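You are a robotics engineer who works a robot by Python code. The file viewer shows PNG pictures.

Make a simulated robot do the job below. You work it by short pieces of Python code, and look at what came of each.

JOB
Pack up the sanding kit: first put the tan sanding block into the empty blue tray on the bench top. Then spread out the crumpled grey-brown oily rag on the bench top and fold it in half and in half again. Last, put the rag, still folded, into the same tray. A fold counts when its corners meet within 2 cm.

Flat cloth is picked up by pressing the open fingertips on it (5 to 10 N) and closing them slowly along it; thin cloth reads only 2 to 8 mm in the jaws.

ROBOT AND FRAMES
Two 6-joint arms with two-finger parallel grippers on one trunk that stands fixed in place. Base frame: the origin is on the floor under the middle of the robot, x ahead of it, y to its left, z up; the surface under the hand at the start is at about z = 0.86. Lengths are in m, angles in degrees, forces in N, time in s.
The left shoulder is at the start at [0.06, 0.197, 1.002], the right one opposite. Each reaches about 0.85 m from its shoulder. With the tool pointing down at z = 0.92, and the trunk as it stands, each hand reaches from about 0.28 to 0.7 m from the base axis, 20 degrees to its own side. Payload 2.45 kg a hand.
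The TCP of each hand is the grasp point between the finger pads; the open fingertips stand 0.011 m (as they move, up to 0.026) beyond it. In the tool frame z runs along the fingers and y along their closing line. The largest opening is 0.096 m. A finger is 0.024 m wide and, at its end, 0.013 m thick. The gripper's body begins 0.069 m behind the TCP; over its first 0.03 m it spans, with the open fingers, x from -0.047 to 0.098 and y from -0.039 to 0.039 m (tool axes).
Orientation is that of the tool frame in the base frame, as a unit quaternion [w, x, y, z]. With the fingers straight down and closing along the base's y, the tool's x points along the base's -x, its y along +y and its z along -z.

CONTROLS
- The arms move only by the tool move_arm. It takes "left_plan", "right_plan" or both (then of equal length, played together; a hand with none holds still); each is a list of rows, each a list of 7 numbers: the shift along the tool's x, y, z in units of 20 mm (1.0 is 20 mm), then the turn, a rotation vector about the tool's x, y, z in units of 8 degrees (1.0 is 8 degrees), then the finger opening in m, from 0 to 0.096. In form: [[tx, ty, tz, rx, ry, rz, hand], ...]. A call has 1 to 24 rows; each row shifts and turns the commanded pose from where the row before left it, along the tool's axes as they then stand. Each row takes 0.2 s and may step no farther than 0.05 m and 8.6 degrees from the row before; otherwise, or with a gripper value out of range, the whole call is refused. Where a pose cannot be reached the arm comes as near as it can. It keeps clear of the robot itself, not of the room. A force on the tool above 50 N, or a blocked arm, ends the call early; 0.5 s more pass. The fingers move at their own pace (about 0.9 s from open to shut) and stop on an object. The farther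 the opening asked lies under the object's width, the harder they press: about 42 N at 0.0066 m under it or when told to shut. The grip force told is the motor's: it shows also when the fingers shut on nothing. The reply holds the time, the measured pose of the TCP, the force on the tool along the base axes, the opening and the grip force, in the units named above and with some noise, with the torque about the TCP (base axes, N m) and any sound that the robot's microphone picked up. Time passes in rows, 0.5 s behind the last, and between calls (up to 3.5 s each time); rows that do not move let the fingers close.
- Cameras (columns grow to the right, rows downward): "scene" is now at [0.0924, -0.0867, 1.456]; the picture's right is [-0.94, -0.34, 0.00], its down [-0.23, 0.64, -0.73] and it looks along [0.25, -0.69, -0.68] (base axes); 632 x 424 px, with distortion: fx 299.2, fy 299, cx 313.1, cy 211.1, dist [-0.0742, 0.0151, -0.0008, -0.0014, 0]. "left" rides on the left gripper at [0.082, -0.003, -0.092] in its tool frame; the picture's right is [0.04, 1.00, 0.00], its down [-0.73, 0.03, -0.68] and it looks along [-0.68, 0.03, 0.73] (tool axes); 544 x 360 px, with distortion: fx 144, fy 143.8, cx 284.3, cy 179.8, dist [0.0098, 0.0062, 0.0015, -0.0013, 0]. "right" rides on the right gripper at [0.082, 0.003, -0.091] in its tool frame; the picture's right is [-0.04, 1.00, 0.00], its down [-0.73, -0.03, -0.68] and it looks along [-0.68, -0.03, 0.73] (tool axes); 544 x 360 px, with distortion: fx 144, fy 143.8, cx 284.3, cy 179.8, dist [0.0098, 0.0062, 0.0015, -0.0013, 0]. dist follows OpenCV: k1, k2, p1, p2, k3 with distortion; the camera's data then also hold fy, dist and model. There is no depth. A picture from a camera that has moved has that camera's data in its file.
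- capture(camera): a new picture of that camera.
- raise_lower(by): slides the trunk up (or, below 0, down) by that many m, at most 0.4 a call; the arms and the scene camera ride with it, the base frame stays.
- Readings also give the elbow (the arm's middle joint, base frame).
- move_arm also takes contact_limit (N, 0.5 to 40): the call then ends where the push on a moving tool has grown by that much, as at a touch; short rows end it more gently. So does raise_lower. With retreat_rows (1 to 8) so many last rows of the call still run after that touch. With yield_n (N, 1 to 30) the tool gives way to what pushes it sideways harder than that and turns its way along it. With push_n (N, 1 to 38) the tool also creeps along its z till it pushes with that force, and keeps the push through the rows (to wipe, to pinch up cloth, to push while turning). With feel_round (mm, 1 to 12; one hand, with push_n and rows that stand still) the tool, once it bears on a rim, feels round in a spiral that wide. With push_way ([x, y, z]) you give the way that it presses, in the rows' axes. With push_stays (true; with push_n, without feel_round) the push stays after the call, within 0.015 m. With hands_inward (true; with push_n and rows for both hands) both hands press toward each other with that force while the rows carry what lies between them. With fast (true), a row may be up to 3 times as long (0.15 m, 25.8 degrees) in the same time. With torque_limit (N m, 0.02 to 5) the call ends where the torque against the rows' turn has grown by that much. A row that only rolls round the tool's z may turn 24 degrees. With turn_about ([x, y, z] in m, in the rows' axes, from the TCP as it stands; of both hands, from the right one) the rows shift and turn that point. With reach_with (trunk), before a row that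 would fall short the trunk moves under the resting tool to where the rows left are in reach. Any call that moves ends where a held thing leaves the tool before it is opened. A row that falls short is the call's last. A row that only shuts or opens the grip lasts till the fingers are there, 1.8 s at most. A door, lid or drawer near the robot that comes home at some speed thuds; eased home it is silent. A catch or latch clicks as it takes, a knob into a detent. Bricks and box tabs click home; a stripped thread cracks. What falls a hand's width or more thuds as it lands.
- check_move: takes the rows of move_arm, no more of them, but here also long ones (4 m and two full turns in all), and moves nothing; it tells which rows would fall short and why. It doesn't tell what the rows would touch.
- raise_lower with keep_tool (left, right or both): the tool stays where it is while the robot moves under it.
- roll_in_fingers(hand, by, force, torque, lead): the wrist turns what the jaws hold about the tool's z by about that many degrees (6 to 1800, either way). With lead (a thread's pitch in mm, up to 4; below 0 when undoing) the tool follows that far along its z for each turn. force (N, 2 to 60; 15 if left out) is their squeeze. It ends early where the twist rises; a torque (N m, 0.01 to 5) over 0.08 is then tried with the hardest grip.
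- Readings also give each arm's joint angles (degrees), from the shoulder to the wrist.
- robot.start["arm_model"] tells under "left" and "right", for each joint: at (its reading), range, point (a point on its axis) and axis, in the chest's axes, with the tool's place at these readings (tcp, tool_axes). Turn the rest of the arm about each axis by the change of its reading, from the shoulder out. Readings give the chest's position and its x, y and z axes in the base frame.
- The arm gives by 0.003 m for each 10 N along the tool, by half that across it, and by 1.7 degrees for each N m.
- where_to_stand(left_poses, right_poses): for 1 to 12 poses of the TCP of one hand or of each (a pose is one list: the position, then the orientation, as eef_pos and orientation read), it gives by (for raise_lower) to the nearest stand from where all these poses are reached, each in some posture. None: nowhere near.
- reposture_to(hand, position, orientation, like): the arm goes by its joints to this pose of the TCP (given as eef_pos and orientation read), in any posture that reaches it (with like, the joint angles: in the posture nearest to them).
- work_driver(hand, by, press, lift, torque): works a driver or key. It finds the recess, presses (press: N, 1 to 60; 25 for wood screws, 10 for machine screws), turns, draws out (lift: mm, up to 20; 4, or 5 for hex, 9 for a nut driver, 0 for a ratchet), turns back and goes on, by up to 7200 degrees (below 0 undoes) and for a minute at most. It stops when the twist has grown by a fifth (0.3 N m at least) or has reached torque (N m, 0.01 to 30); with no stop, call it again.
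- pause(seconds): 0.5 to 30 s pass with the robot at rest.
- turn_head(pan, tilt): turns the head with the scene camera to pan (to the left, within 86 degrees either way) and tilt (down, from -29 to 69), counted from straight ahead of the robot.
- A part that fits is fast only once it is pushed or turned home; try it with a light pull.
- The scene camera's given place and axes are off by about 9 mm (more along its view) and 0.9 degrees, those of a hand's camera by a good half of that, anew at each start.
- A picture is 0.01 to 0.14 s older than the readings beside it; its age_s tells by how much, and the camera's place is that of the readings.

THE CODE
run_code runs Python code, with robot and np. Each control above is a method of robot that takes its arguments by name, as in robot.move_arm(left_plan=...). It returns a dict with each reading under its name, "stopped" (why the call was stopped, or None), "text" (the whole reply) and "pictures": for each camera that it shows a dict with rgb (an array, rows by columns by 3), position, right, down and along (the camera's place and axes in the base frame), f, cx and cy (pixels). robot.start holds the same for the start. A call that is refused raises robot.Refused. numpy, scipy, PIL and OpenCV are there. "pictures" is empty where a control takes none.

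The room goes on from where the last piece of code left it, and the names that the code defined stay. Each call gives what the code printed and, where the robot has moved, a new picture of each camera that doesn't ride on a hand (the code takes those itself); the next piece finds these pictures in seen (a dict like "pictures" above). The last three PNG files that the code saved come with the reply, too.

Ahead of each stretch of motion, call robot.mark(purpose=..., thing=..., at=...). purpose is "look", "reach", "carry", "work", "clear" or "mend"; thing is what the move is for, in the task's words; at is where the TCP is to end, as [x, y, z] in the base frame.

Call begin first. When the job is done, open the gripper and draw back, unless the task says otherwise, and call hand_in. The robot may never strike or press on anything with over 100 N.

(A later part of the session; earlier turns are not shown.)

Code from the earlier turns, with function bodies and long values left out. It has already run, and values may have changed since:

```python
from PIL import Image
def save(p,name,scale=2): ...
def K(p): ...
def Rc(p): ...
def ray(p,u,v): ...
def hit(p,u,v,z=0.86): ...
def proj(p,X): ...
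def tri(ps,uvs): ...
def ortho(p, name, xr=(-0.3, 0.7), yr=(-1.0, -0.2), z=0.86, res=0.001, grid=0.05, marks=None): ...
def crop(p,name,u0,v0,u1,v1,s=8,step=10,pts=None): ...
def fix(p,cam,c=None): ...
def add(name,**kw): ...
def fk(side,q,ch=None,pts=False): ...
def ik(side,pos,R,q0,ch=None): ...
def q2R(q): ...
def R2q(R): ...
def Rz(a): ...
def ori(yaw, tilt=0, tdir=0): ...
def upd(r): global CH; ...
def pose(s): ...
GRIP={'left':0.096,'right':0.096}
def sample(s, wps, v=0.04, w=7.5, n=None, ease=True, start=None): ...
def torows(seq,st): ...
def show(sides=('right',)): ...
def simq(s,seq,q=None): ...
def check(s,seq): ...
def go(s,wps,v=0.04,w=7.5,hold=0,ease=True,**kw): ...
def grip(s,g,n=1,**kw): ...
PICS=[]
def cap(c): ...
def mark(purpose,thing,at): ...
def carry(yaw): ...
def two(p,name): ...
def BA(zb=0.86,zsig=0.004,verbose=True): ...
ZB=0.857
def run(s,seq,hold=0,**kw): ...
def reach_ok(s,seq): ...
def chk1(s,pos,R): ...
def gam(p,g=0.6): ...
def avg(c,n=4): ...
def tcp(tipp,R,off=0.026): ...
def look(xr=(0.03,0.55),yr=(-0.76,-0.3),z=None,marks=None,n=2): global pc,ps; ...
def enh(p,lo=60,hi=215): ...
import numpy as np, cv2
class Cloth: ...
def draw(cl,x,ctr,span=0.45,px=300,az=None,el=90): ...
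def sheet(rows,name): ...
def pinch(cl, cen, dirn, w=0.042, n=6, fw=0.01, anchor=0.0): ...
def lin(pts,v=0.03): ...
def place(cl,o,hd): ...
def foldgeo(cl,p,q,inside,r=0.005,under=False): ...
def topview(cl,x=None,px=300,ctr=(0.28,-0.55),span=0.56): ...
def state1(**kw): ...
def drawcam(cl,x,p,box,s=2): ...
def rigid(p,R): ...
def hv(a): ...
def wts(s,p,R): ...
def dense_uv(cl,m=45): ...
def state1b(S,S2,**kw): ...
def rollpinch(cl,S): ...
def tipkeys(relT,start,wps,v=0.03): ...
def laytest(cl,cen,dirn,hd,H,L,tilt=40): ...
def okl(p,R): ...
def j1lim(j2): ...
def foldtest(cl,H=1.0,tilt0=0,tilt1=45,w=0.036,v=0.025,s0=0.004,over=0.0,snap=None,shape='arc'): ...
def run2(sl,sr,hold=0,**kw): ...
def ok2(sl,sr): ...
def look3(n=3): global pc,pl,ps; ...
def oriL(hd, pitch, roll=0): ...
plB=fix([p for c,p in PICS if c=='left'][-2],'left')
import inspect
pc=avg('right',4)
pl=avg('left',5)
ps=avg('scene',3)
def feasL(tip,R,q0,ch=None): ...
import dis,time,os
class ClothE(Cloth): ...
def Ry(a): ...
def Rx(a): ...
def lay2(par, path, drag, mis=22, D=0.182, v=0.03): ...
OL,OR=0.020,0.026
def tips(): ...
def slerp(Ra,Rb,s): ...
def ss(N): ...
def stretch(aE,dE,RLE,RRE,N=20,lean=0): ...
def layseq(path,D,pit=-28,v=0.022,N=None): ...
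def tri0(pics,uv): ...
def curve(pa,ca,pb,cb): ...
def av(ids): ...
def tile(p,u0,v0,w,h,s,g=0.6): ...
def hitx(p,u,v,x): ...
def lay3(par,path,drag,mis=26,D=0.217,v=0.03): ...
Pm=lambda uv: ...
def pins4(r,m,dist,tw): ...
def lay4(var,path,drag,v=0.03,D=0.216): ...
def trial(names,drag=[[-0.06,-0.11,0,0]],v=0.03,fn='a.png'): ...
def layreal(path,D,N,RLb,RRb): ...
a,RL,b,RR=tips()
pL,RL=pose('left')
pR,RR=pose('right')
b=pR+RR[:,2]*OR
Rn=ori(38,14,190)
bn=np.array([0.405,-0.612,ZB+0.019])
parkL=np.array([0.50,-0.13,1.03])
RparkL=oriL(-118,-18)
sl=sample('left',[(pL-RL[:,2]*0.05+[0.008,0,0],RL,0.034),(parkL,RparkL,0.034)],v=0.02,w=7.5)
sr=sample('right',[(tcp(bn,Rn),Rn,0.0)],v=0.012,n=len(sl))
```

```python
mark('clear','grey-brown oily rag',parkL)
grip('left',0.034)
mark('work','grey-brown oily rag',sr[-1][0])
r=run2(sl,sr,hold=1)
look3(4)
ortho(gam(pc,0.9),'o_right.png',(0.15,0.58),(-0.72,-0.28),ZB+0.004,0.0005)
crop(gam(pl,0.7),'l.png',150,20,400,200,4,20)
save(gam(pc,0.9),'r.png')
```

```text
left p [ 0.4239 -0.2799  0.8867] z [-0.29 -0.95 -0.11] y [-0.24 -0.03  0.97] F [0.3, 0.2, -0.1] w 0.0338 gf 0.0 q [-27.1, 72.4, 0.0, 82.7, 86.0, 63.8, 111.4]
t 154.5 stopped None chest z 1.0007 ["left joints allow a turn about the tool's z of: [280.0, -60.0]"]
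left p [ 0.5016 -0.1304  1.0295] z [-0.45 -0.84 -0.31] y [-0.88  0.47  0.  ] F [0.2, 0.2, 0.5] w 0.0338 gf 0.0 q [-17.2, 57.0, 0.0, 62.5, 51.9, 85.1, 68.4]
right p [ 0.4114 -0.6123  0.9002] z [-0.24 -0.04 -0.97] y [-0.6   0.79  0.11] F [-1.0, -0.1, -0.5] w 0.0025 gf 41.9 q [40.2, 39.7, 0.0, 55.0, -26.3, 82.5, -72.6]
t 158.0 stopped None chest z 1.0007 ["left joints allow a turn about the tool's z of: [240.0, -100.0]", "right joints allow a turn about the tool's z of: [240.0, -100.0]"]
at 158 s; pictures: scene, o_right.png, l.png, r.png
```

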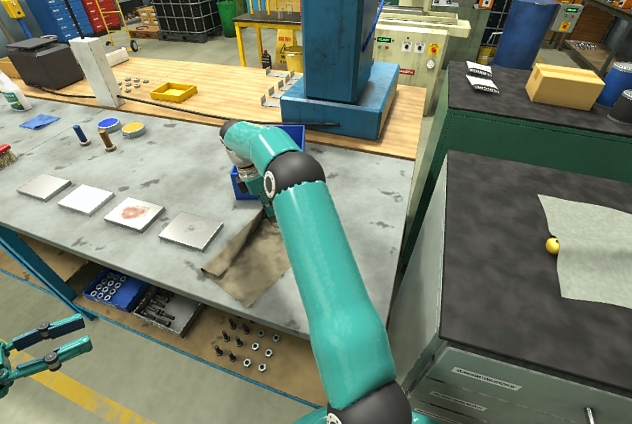

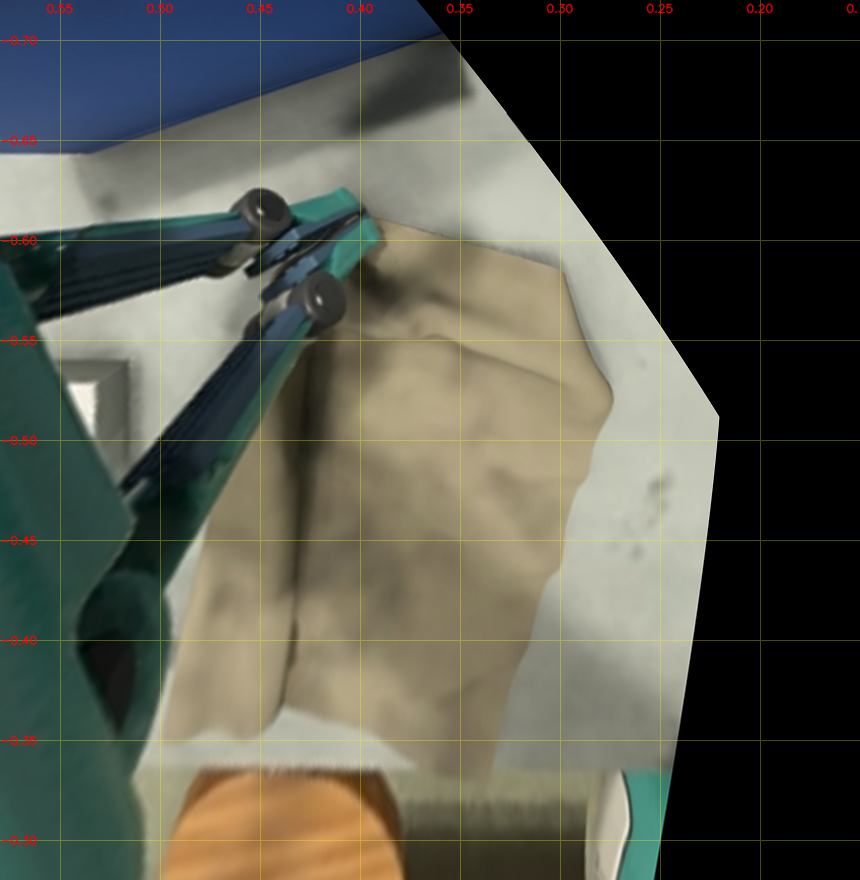

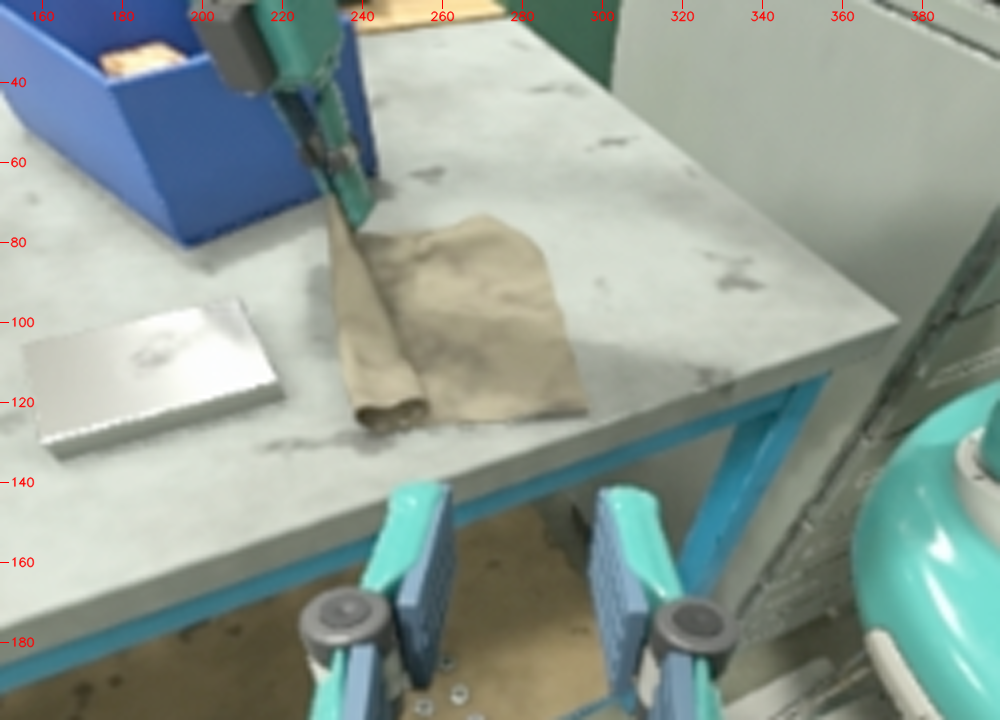

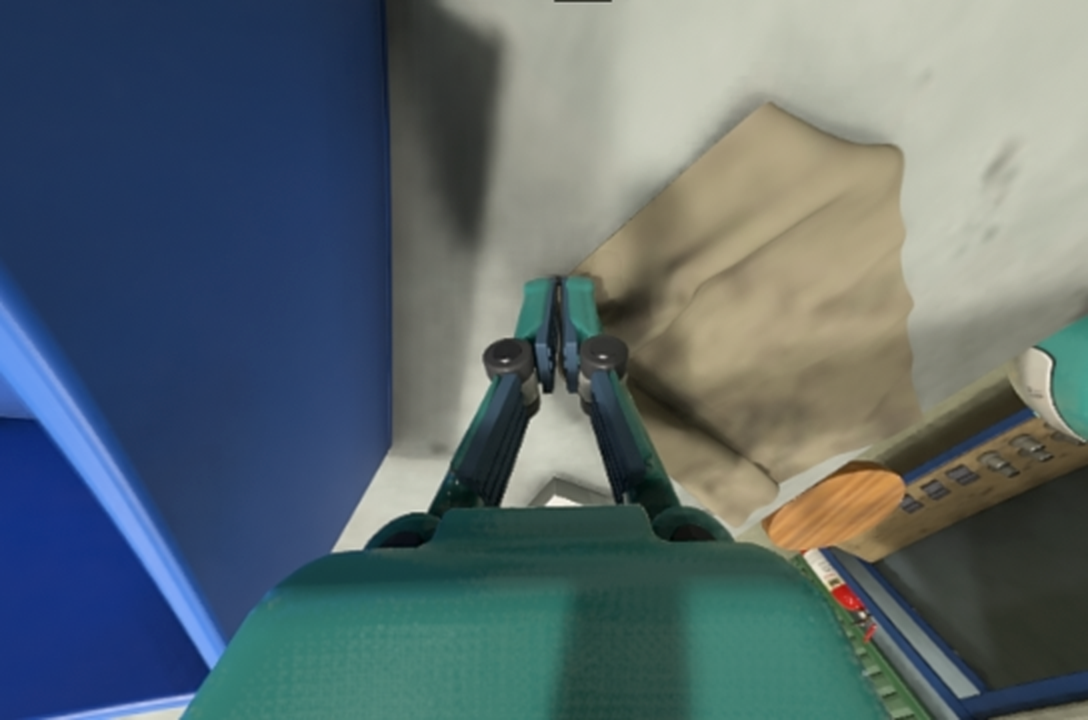

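```python
pc=avg('right',8); ps=avg('scene',8); pl=avg('left',8)
crop(gam(pl,0.8),'l.png',220,55,310,135,11,10)
crop(gam(ps,0.6),'s.png',190,195,300,315,8,10)
crop(gam(pc,1.0),'r.png',270,40,480,280,4,10)
```

```text
at 158 s; pictures: l.png, s.png, r.png
```

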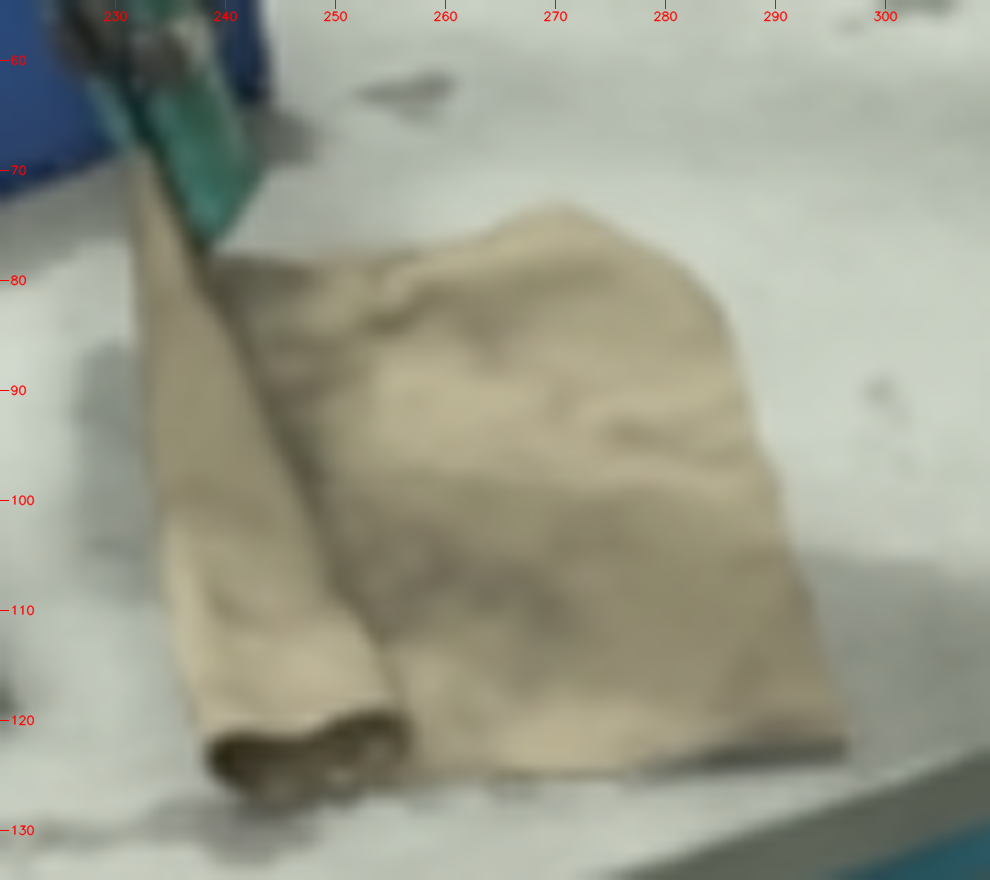

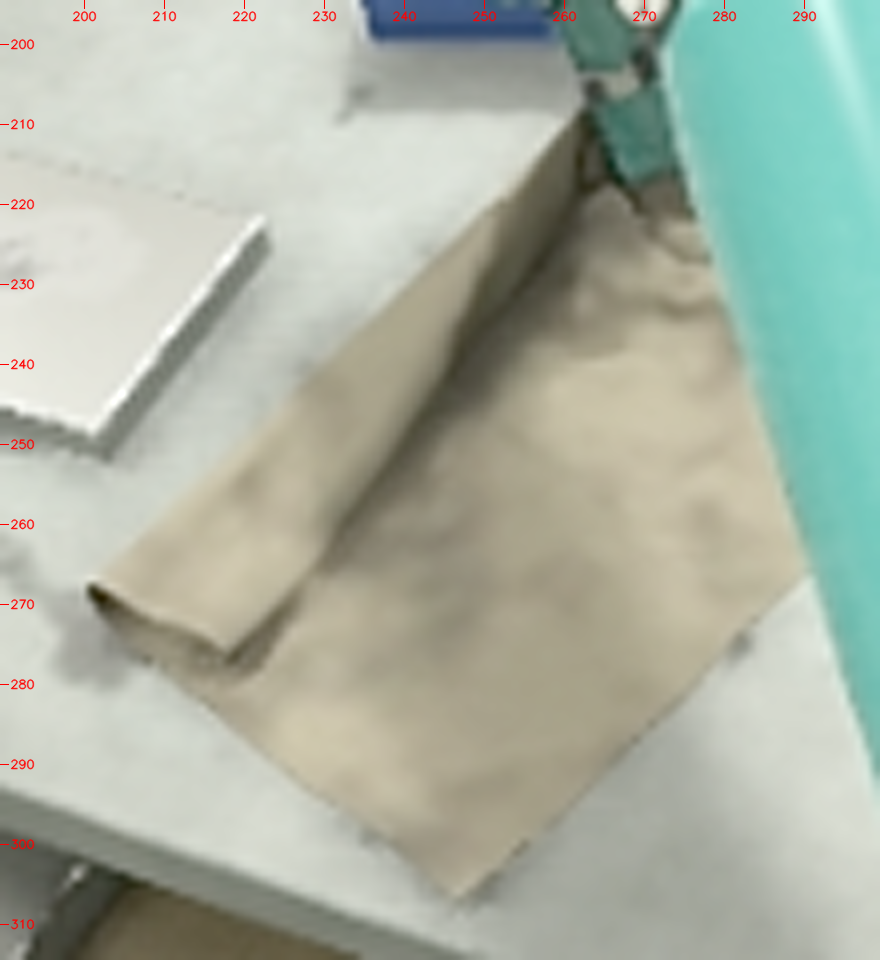

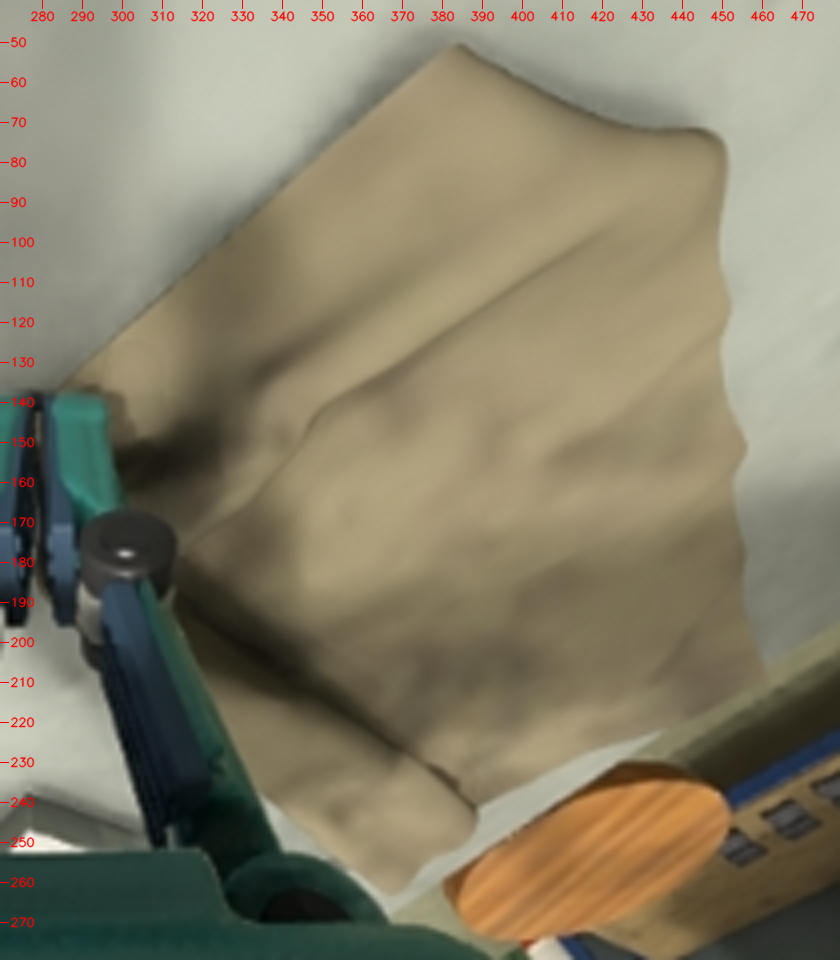

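```python
for nm,(pics,uv) in dict(D=([ps,pl,pc],[(246.5,306.5),(296.5,122.5),(461,206)]),D2=([ps,pl],[(246.5,306.5),(296.5,122.5)]),
   farA_peak=([pl,pc],[(270.5,73),(384,50.5)]),farA_cor=([pl,pc],[(284,81),(384,50.5)]),fold_peak=([pl,pc],[(270.5,73),(448,73)]),fold_cor=([pl,pc],[(284,81),(448,73)]),
   rollL=([ps,pl,pc],[(200.5,268),(238,122.5),(367,263)]),rollR=([ps,pl,pc],[(218,276),(255,119.5),(385,251)]),rollC=([ps,pl],[(221,279),(256,124.5)]),apex=([ps,pl],[(262,208.5),(231.5,68)])).items():
    X,e=tri0(pics,uv); print(nm,np.round(X,3),round(e,4))
ims=[]
for p_,n_ in ((pc,'a.png'),(ps,'b.png'),(pl,'c.png')):
    ortho(gam(p_,0.8),n_,(0.22,0.54),(-0.68,-0.30),ZB+0.003,0.0006); ims.append(np.array(Image.open(n_).convert('RGB')))
sheet([ims],'o_right.png')
for n_ in ('a.png','b.png','c.png'): os.remove(n_)
```

```text
D [ 0.338 -0.342  0.864] 0.0036
D2 [ 0.341 -0.342  0.864] 0.001
farA_peak [ 0.304 -0.588  0.873] 0.0013
farA_cor [ 0.271 -0.57   0.842] 0.0142
fold_peak [ 0.309 -0.558  0.894] 0.0086
fold_cor [ 0.28  -0.532  0.87 ] 0.0004
rollL [ 0.484 -0.388  0.878] 0.0029
rollR [ 0.442 -0.386  0.875] 0.0076
rollC [ 0.438 -0.392  0.852] 0.0031
apex [ 0.426 -0.597  0.901] 0.003
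at 158 s; pictures: o_right.png
```

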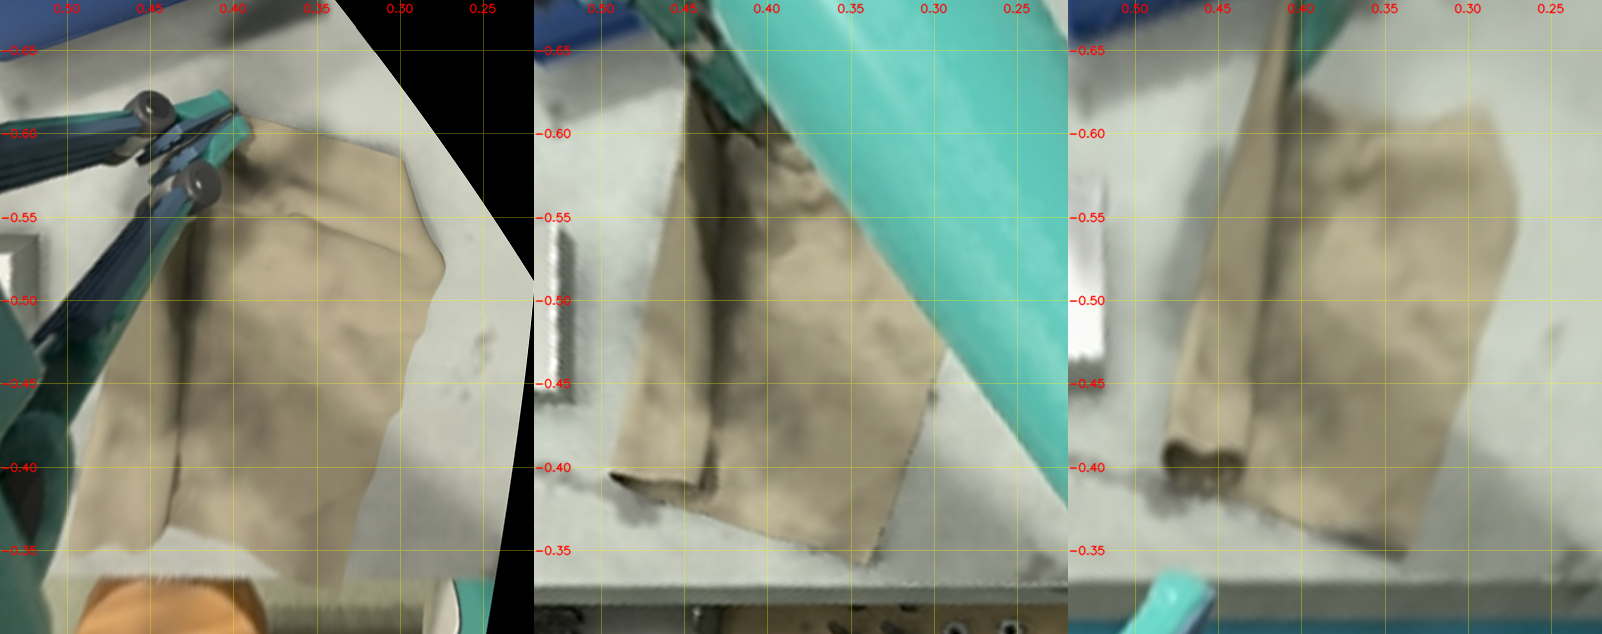

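```python
last=None
for i,(c,p_) in enumerate(PICS):
    if c=='left':
        k=tuple(np.round(p_['position'],2))
        if k!=last: print(i,c,np.round(p_['position'],3),np.round(p_['along'],2))
        last=k
def st_(p,u0,v0,w,h,s,lo=20,hi=170):
    im=np.asarray(p['rgb']).astype(float)[max(v0,0):v0+h,max(u0,0):u0+w]; im=np.clip((im-lo)/(hi-lo),0,1)**0.6*255
    return cv2.resize(im.astype(np.uint8),None,fx=s,fy=s,interpolation=cv2.INTER_CUBIC)
sheet([[st_(plB,300,60,80,70,10,10,130),st_(av([118,119,120]),280,55,80,70,10,10,130)]],'a.png')
sheet([[st_(av([121,122,123]),130,130,120,100,5,10,130),st_(av([149,150,151]),100,190,120,100,5,10,130),st_(av([173,174,175]),120,210,120,100,5,10,130)]],'b.png')
```

```text
12 left [ 0.357 -0.01   1.225] [ 0.68  0.03 -0.73]
124 left [ 0.472 -0.083  1.208] [-0.02 -0.6  -0.8 ]
153 left [ 0.508 -0.031  1.136] [-0.18 -0.82 -0.54]
176 left [ 0.485 -0.052  1.044] [-0.05 -0.9  -0.42]
203 left [ 0.433 -0.053  0.979] [ 0.18 -0.98 -0.05]
212 left [ 0.482 -0.111  1.002] [ 0.01 -1.   -0.05]
214 left [ 0.519 -0.106  1.033] [ 0.01 -1.   -0.05]
228 left [ 0.457 -0.084  1.048] [ 0.34 -0.93 -0.15]
230 left [ 0.44  -0.084  1.032] [ 0.22 -0.97 -0.08]
254 left [ 0.448 -0.094  1.038] [ 0.22 -0.97 -0.08]
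276 left [ 0.248 -0.207  1.209] [-0.03 -0.37 -0.93]
338 left [ 0.529 -0.216  0.91 ] [-0.85 -0.49 -0.2 ]
350 left [ 0.534 -0.078  1.136] [-0.26 -0.42 -0.87]
at 158 s; pictures: a.png, b.png
```

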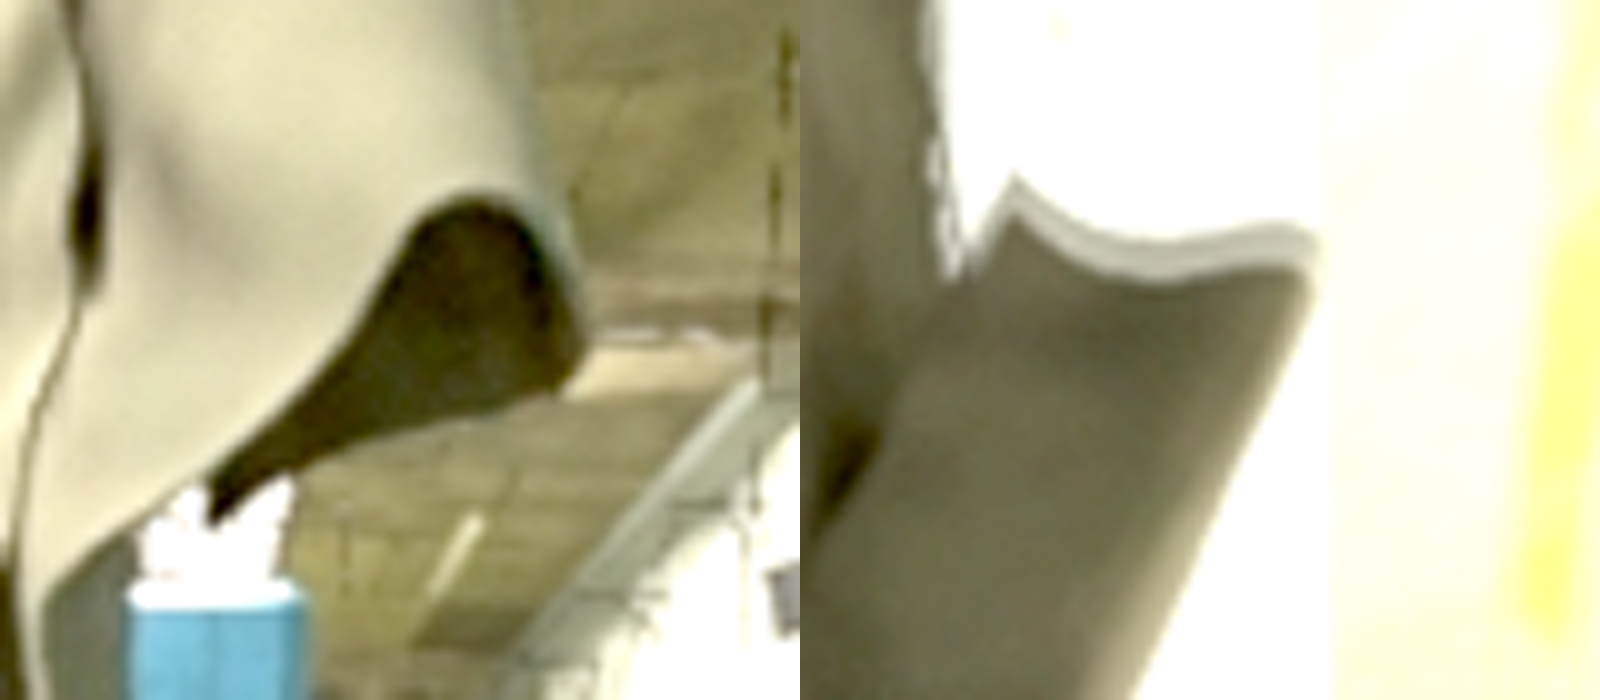

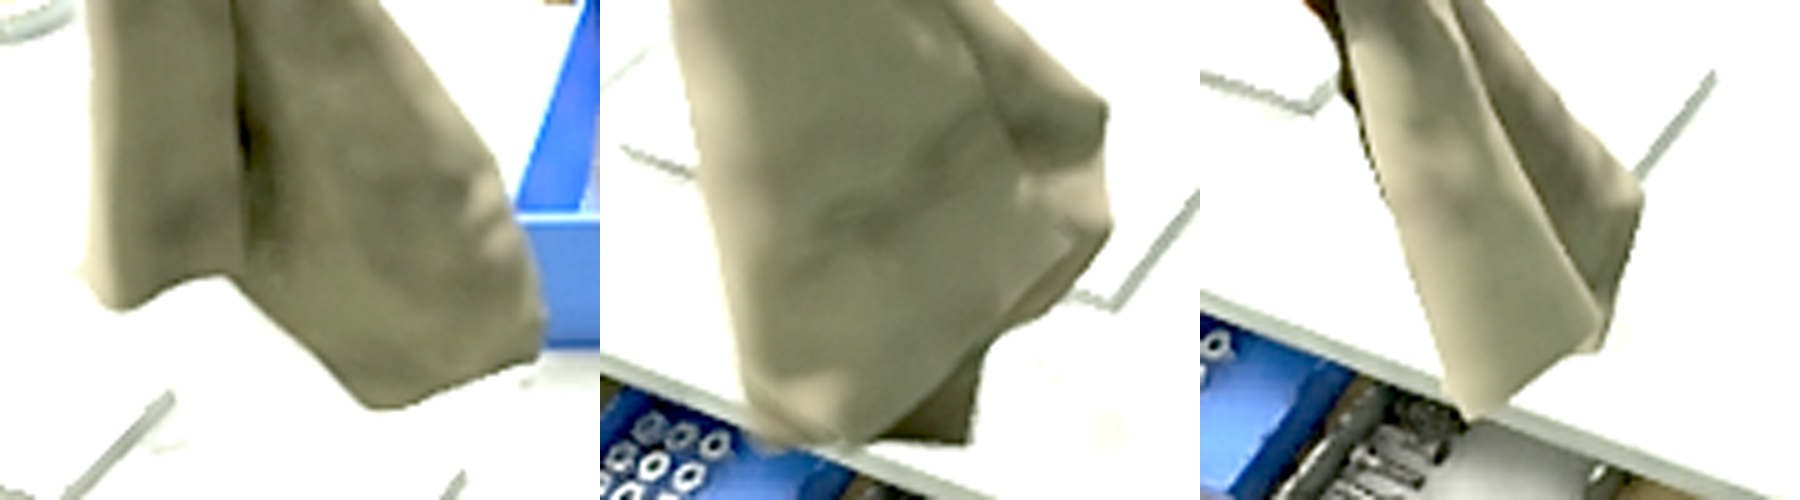

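```python
pR,RR=pose('right')
mark('clear','grey-brown oily rag',pR+[0,0,0.05])
grip('right',0.04)
p1=avg('right',3); l1=avg('left',3)
crop(gam(p1,0.9),'a.png',200,40,480,280,4,20); crop(gam(l1,0.8),'l.png',200,45,320,145,8,10)
```

```text
right p [ 0.4117 -0.6124  0.9007] z [-0.24 -0.04 -0.97] y [-0.6   0.79  0.11] F [0.1, 1.2, 0.5] w 0.0403 gf 0.0 q [40.1, 39.8, 0.0, 54.7, -26.3, 82.8, -72.6]
t 159.2 stopped None chest z 1.0007 ["right joints allow a turn about the tool's z of: [240.0, -100.0]"]
at 159 s; pictures: scene, a.png, l.png
```

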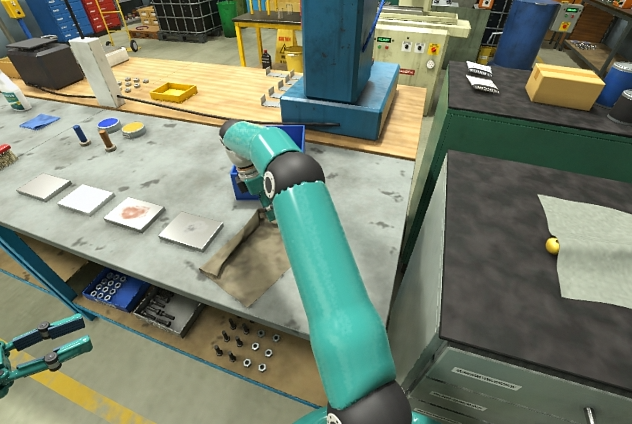

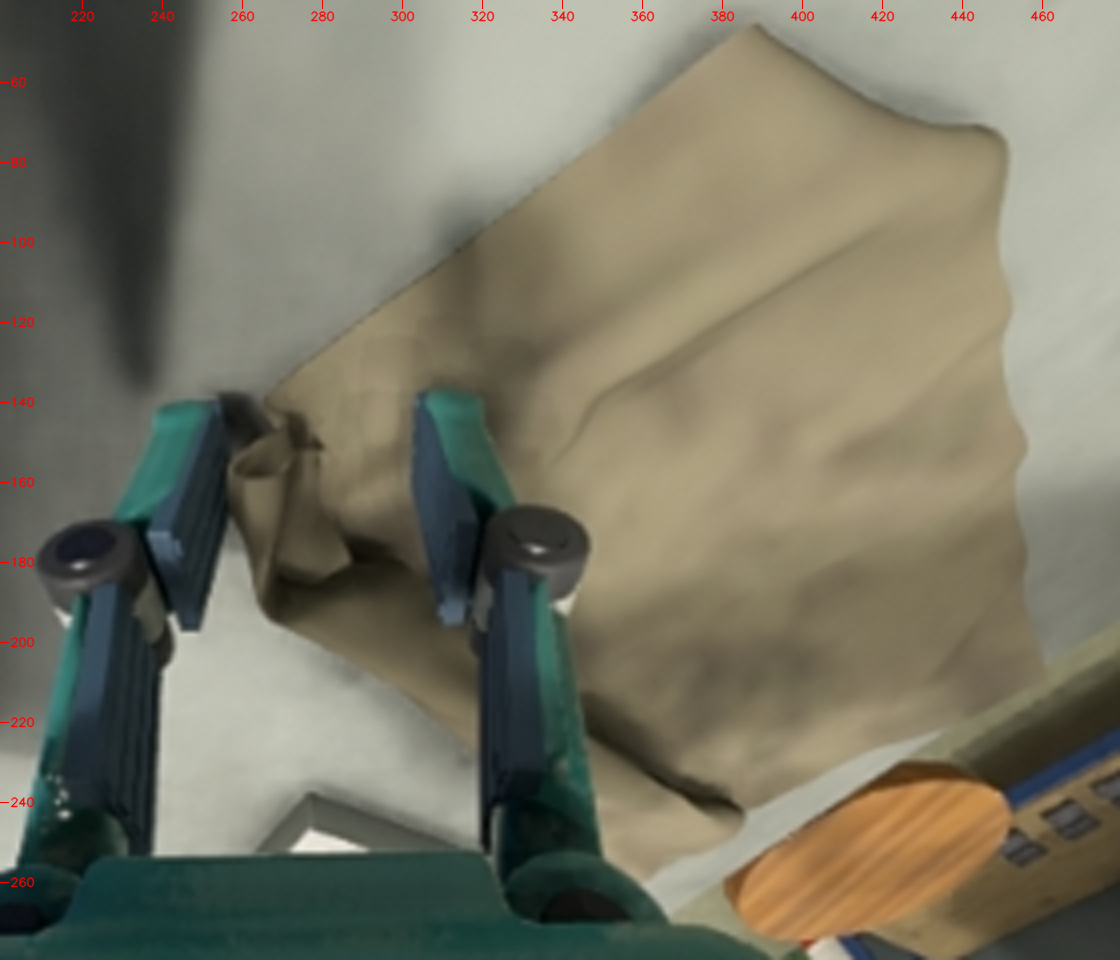

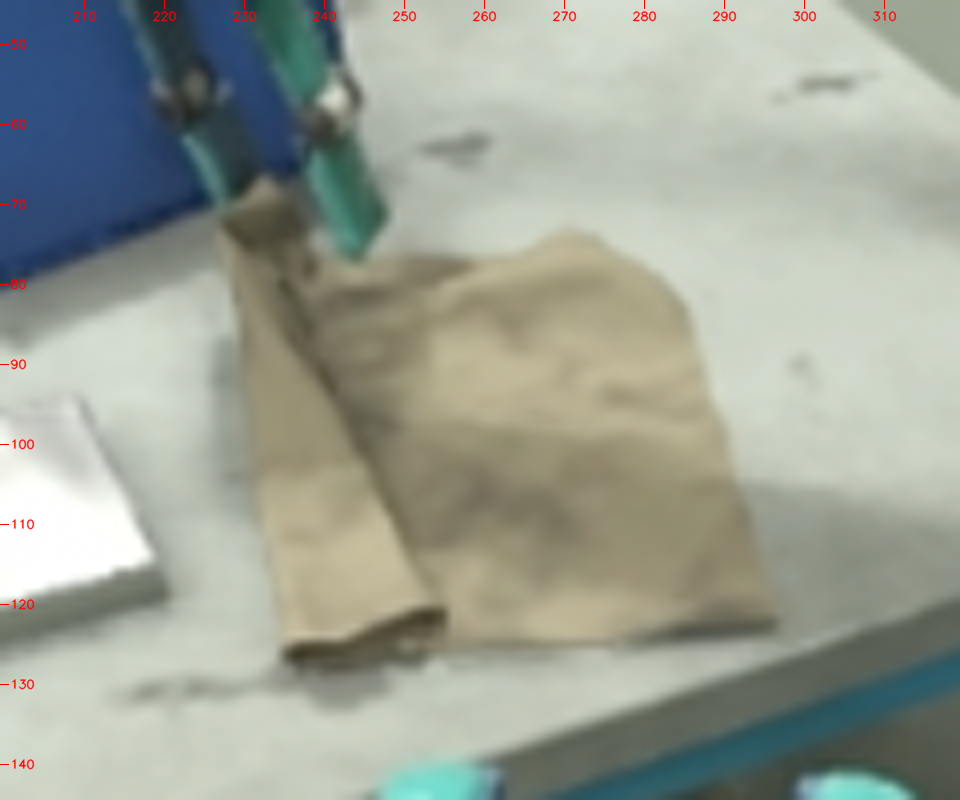

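```python
pB=avg('right',8); lB=avg('left',8); sB=avg('scene',8)
crop(gam(pB,0.75),'a.png',245,125,325,215,11,10); crop(gam(sB,0.6),'s.png',185,195,300,315,8,10); crop(gam(lB,0.7),'l.png',215,55,265,135,12,10)
```

```text
at 159 s; pictures: a.png, s.png, l.png
```

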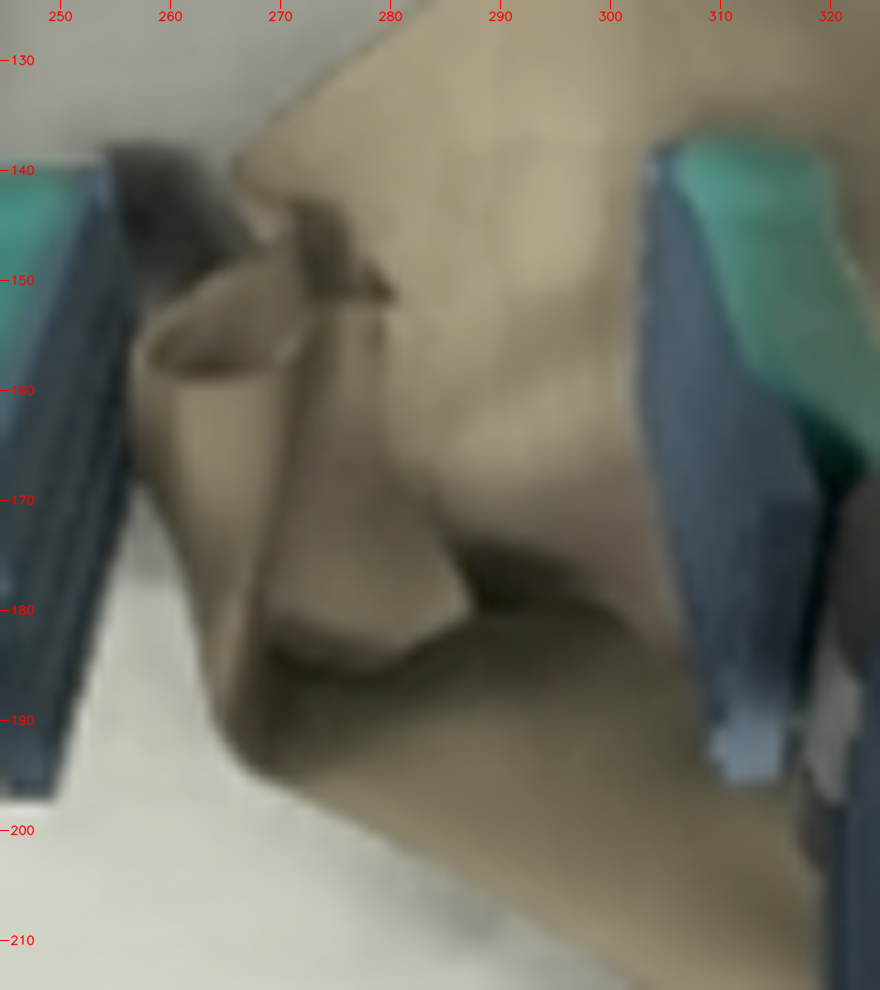

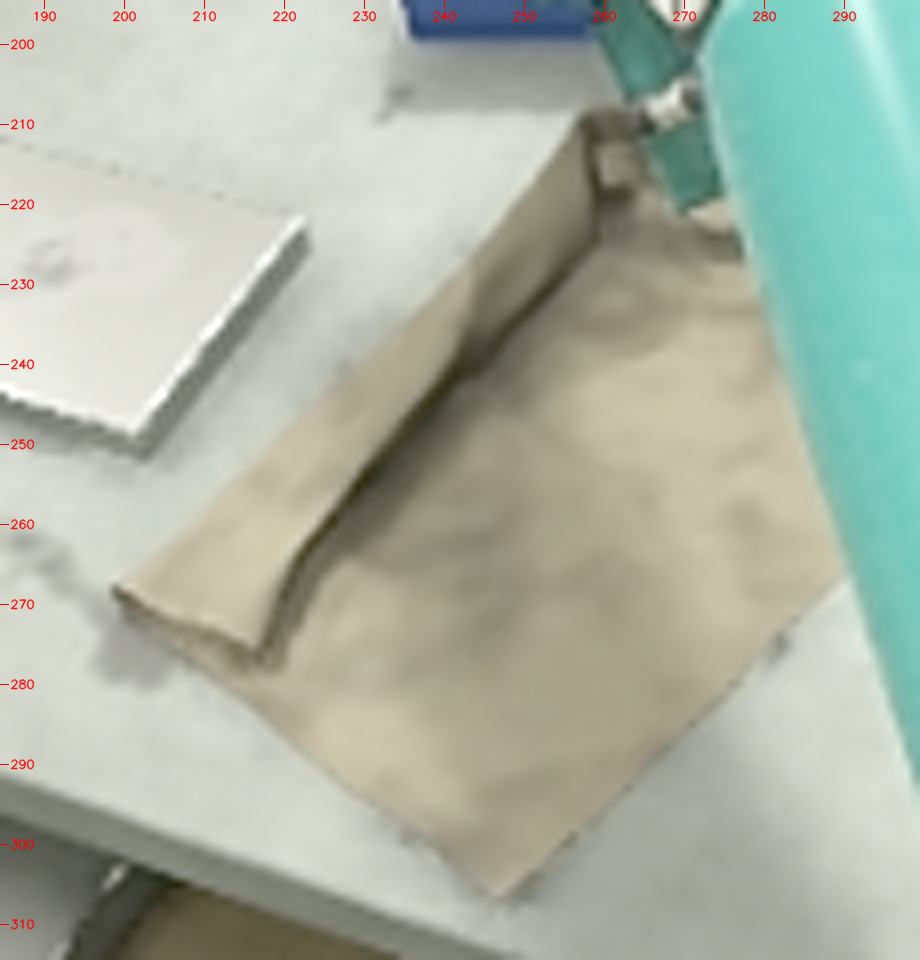

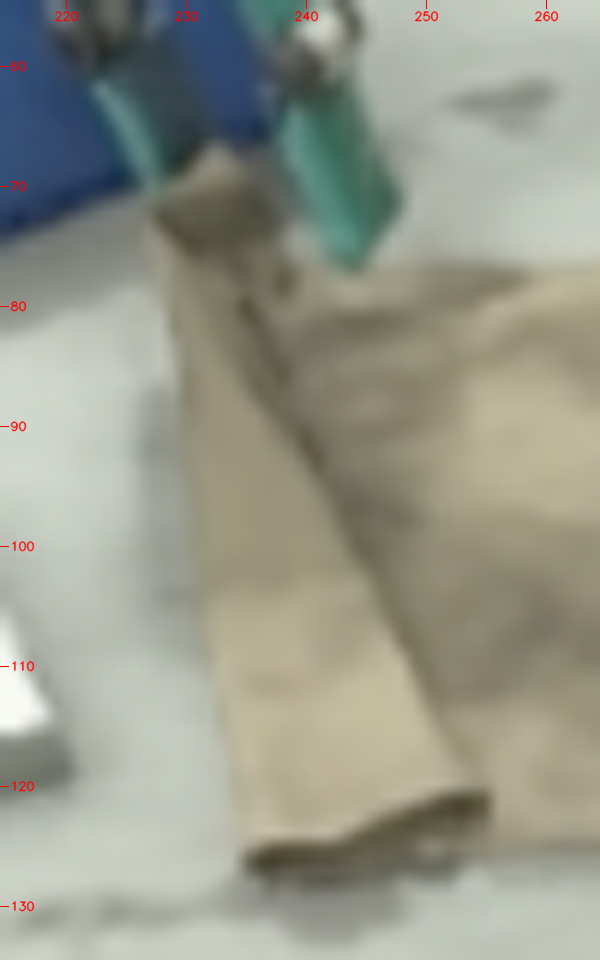

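```python
pR,RR=pose('right')
cen=np.array([0.303,-0.519]); Rp=ori(72)
tg=np.r_[cen,0.935]
mark('reach','grey-brown oily rag',tg)
seq=sample('right',[(pR-RR[:,2]*0.045,RR,0.04),(np.array([0.35,-0.56,0.965]),slerp(RR,Rp,0.55),0.038),(tg,Rp,0.038)],v=0.03,w=7)
print(len(seq),reach_ok('right',seq))
run('right',seq,hold=1)
look3(4)
ortho(gam(pc,0.9),'o_right.png',(0.2,0.56),(-0.68,-0.30),ZB+0.006,0.0005)
save(gam(pc,0.9),'r.png'); crop(gam(pl,0.8),'l.png',200,25,320,145,8,10)
```

```text
9 True
right p [ 0.3015 -0.5184  0.9348] z [ 0.  0. -1.] y [-0.95  0.31  0.  ] F [0.7, 0.2, -0.1] w 0.0383 gf 0.1 q [45.9, 5.7, 0.0, 105.9, -16.8, 55.0, -109.6]
t 161.6 stopped None chest z 1.0007 ["right joints allow a turn about the tool's z of: [280.0, -60.0]"]
at 162 s; pictures: scene, o_right.png, r.png, l.png
```

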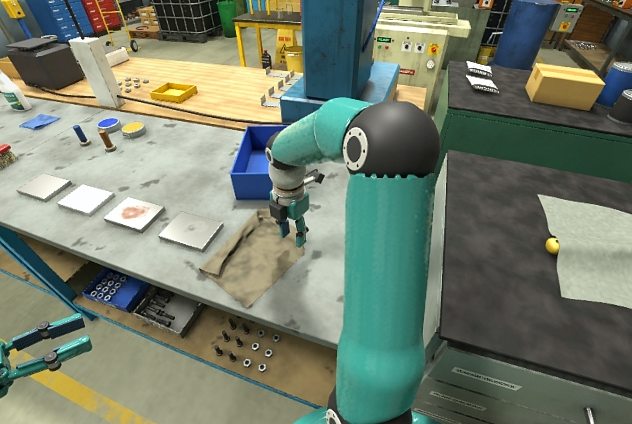

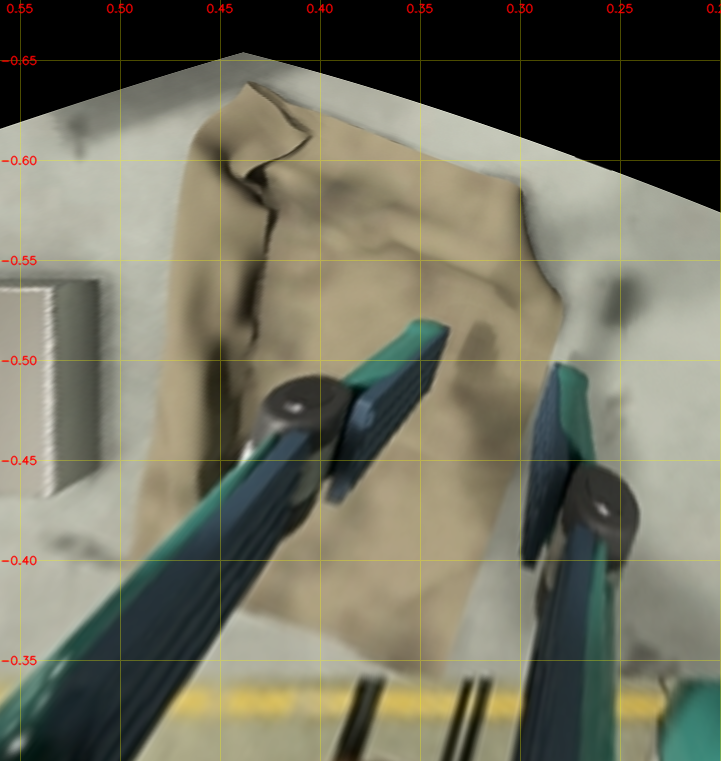

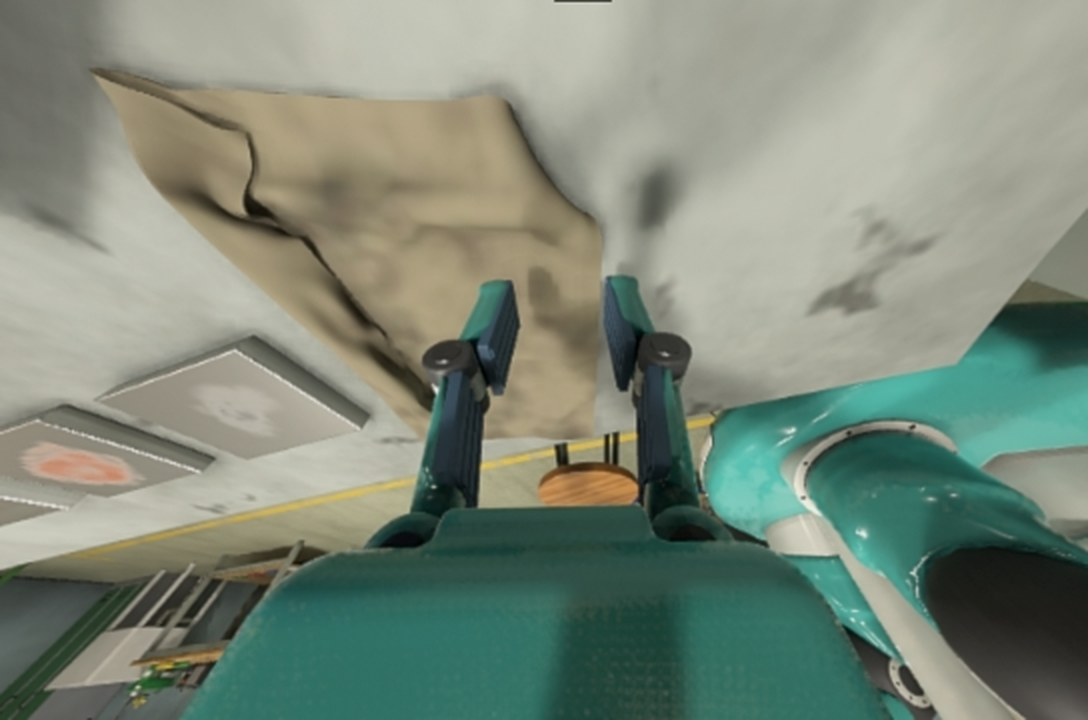

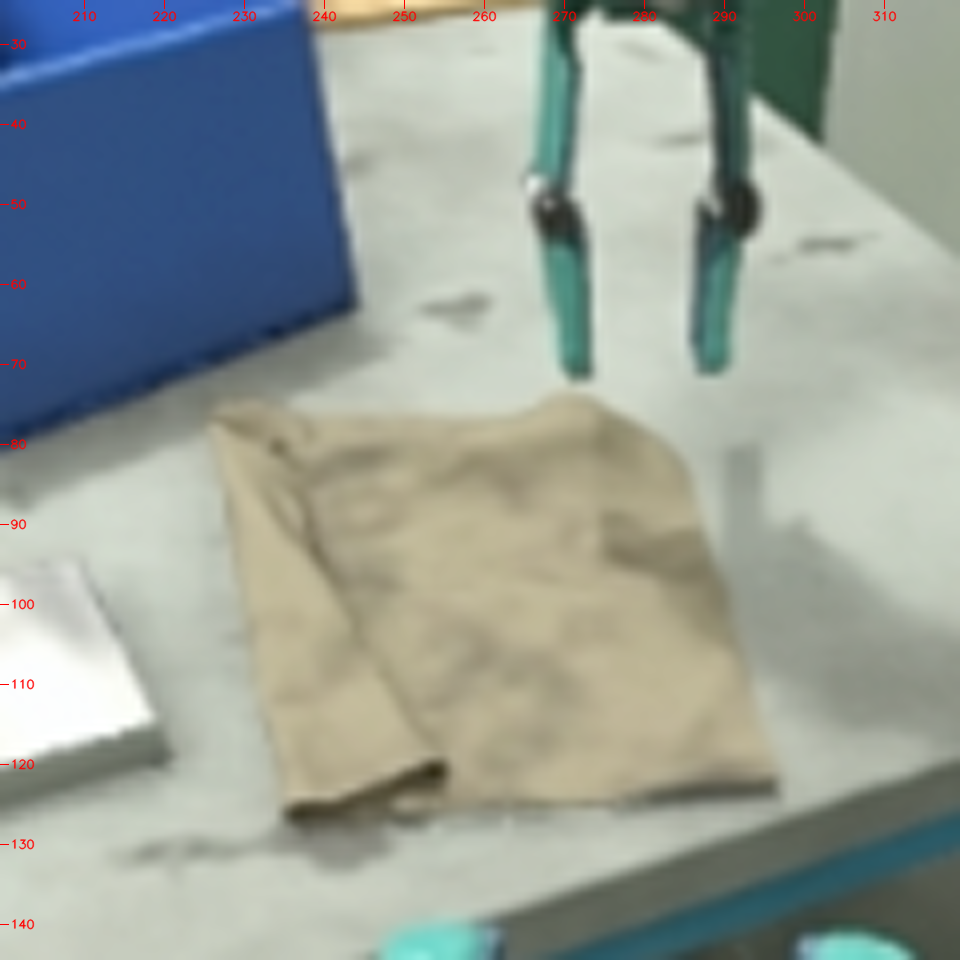

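```python
pc=avg('right',8); ps=avg('scene',8)
crop(enh(pc,80,200),'r.png',150,20,340,190,6,10)
crop(gam(ps,0.6),'s.png',185,195,320,315,8,10)
for nm,(pics,uv) in dict(F1=([pB,pc],[(388,45.5),(252,48.5)]),F2=([pB,pc],[(449,72),(298,109)])).items():
    X,e=tri0(pics,uv); print(nm,np.round(X,4),round(e,4))
for v in (120,130,140,160,190,215):
    row=np.asarray(pc['rgb']).astype(float)[v,285:310]; d=(row[:,0]-row[:,2]); 
    k=[i for i in range(len(d)-1) if d[i]>22 and d[i+1]<=22]
    if k: print(v,285+k[0]+0.5,np.round(hit(pc,285+k[0]+0.5,v,ZB+0.006),4))
```

```text
F1 [ 0.2994 -0.5866  0.8678] 0.0
F2 [ 0.2792 -0.532   0.8689] 0.0011
120 300.5 [ 0.2793 -0.5197  0.863 ]
130 300.5 [ 0.2824 -0.5091  0.863 ]
140 300.5 [ 0.2857 -0.4974  0.863 ]
160 298.5 [ 0.2961 -0.4709  0.863 ]
190 298.5 [ 0.3124 -0.4157  0.863 ]
215 297.5 [ 0.3341 -0.3496  0.863 ]
at 162 s; pictures: r.png, s.png
```

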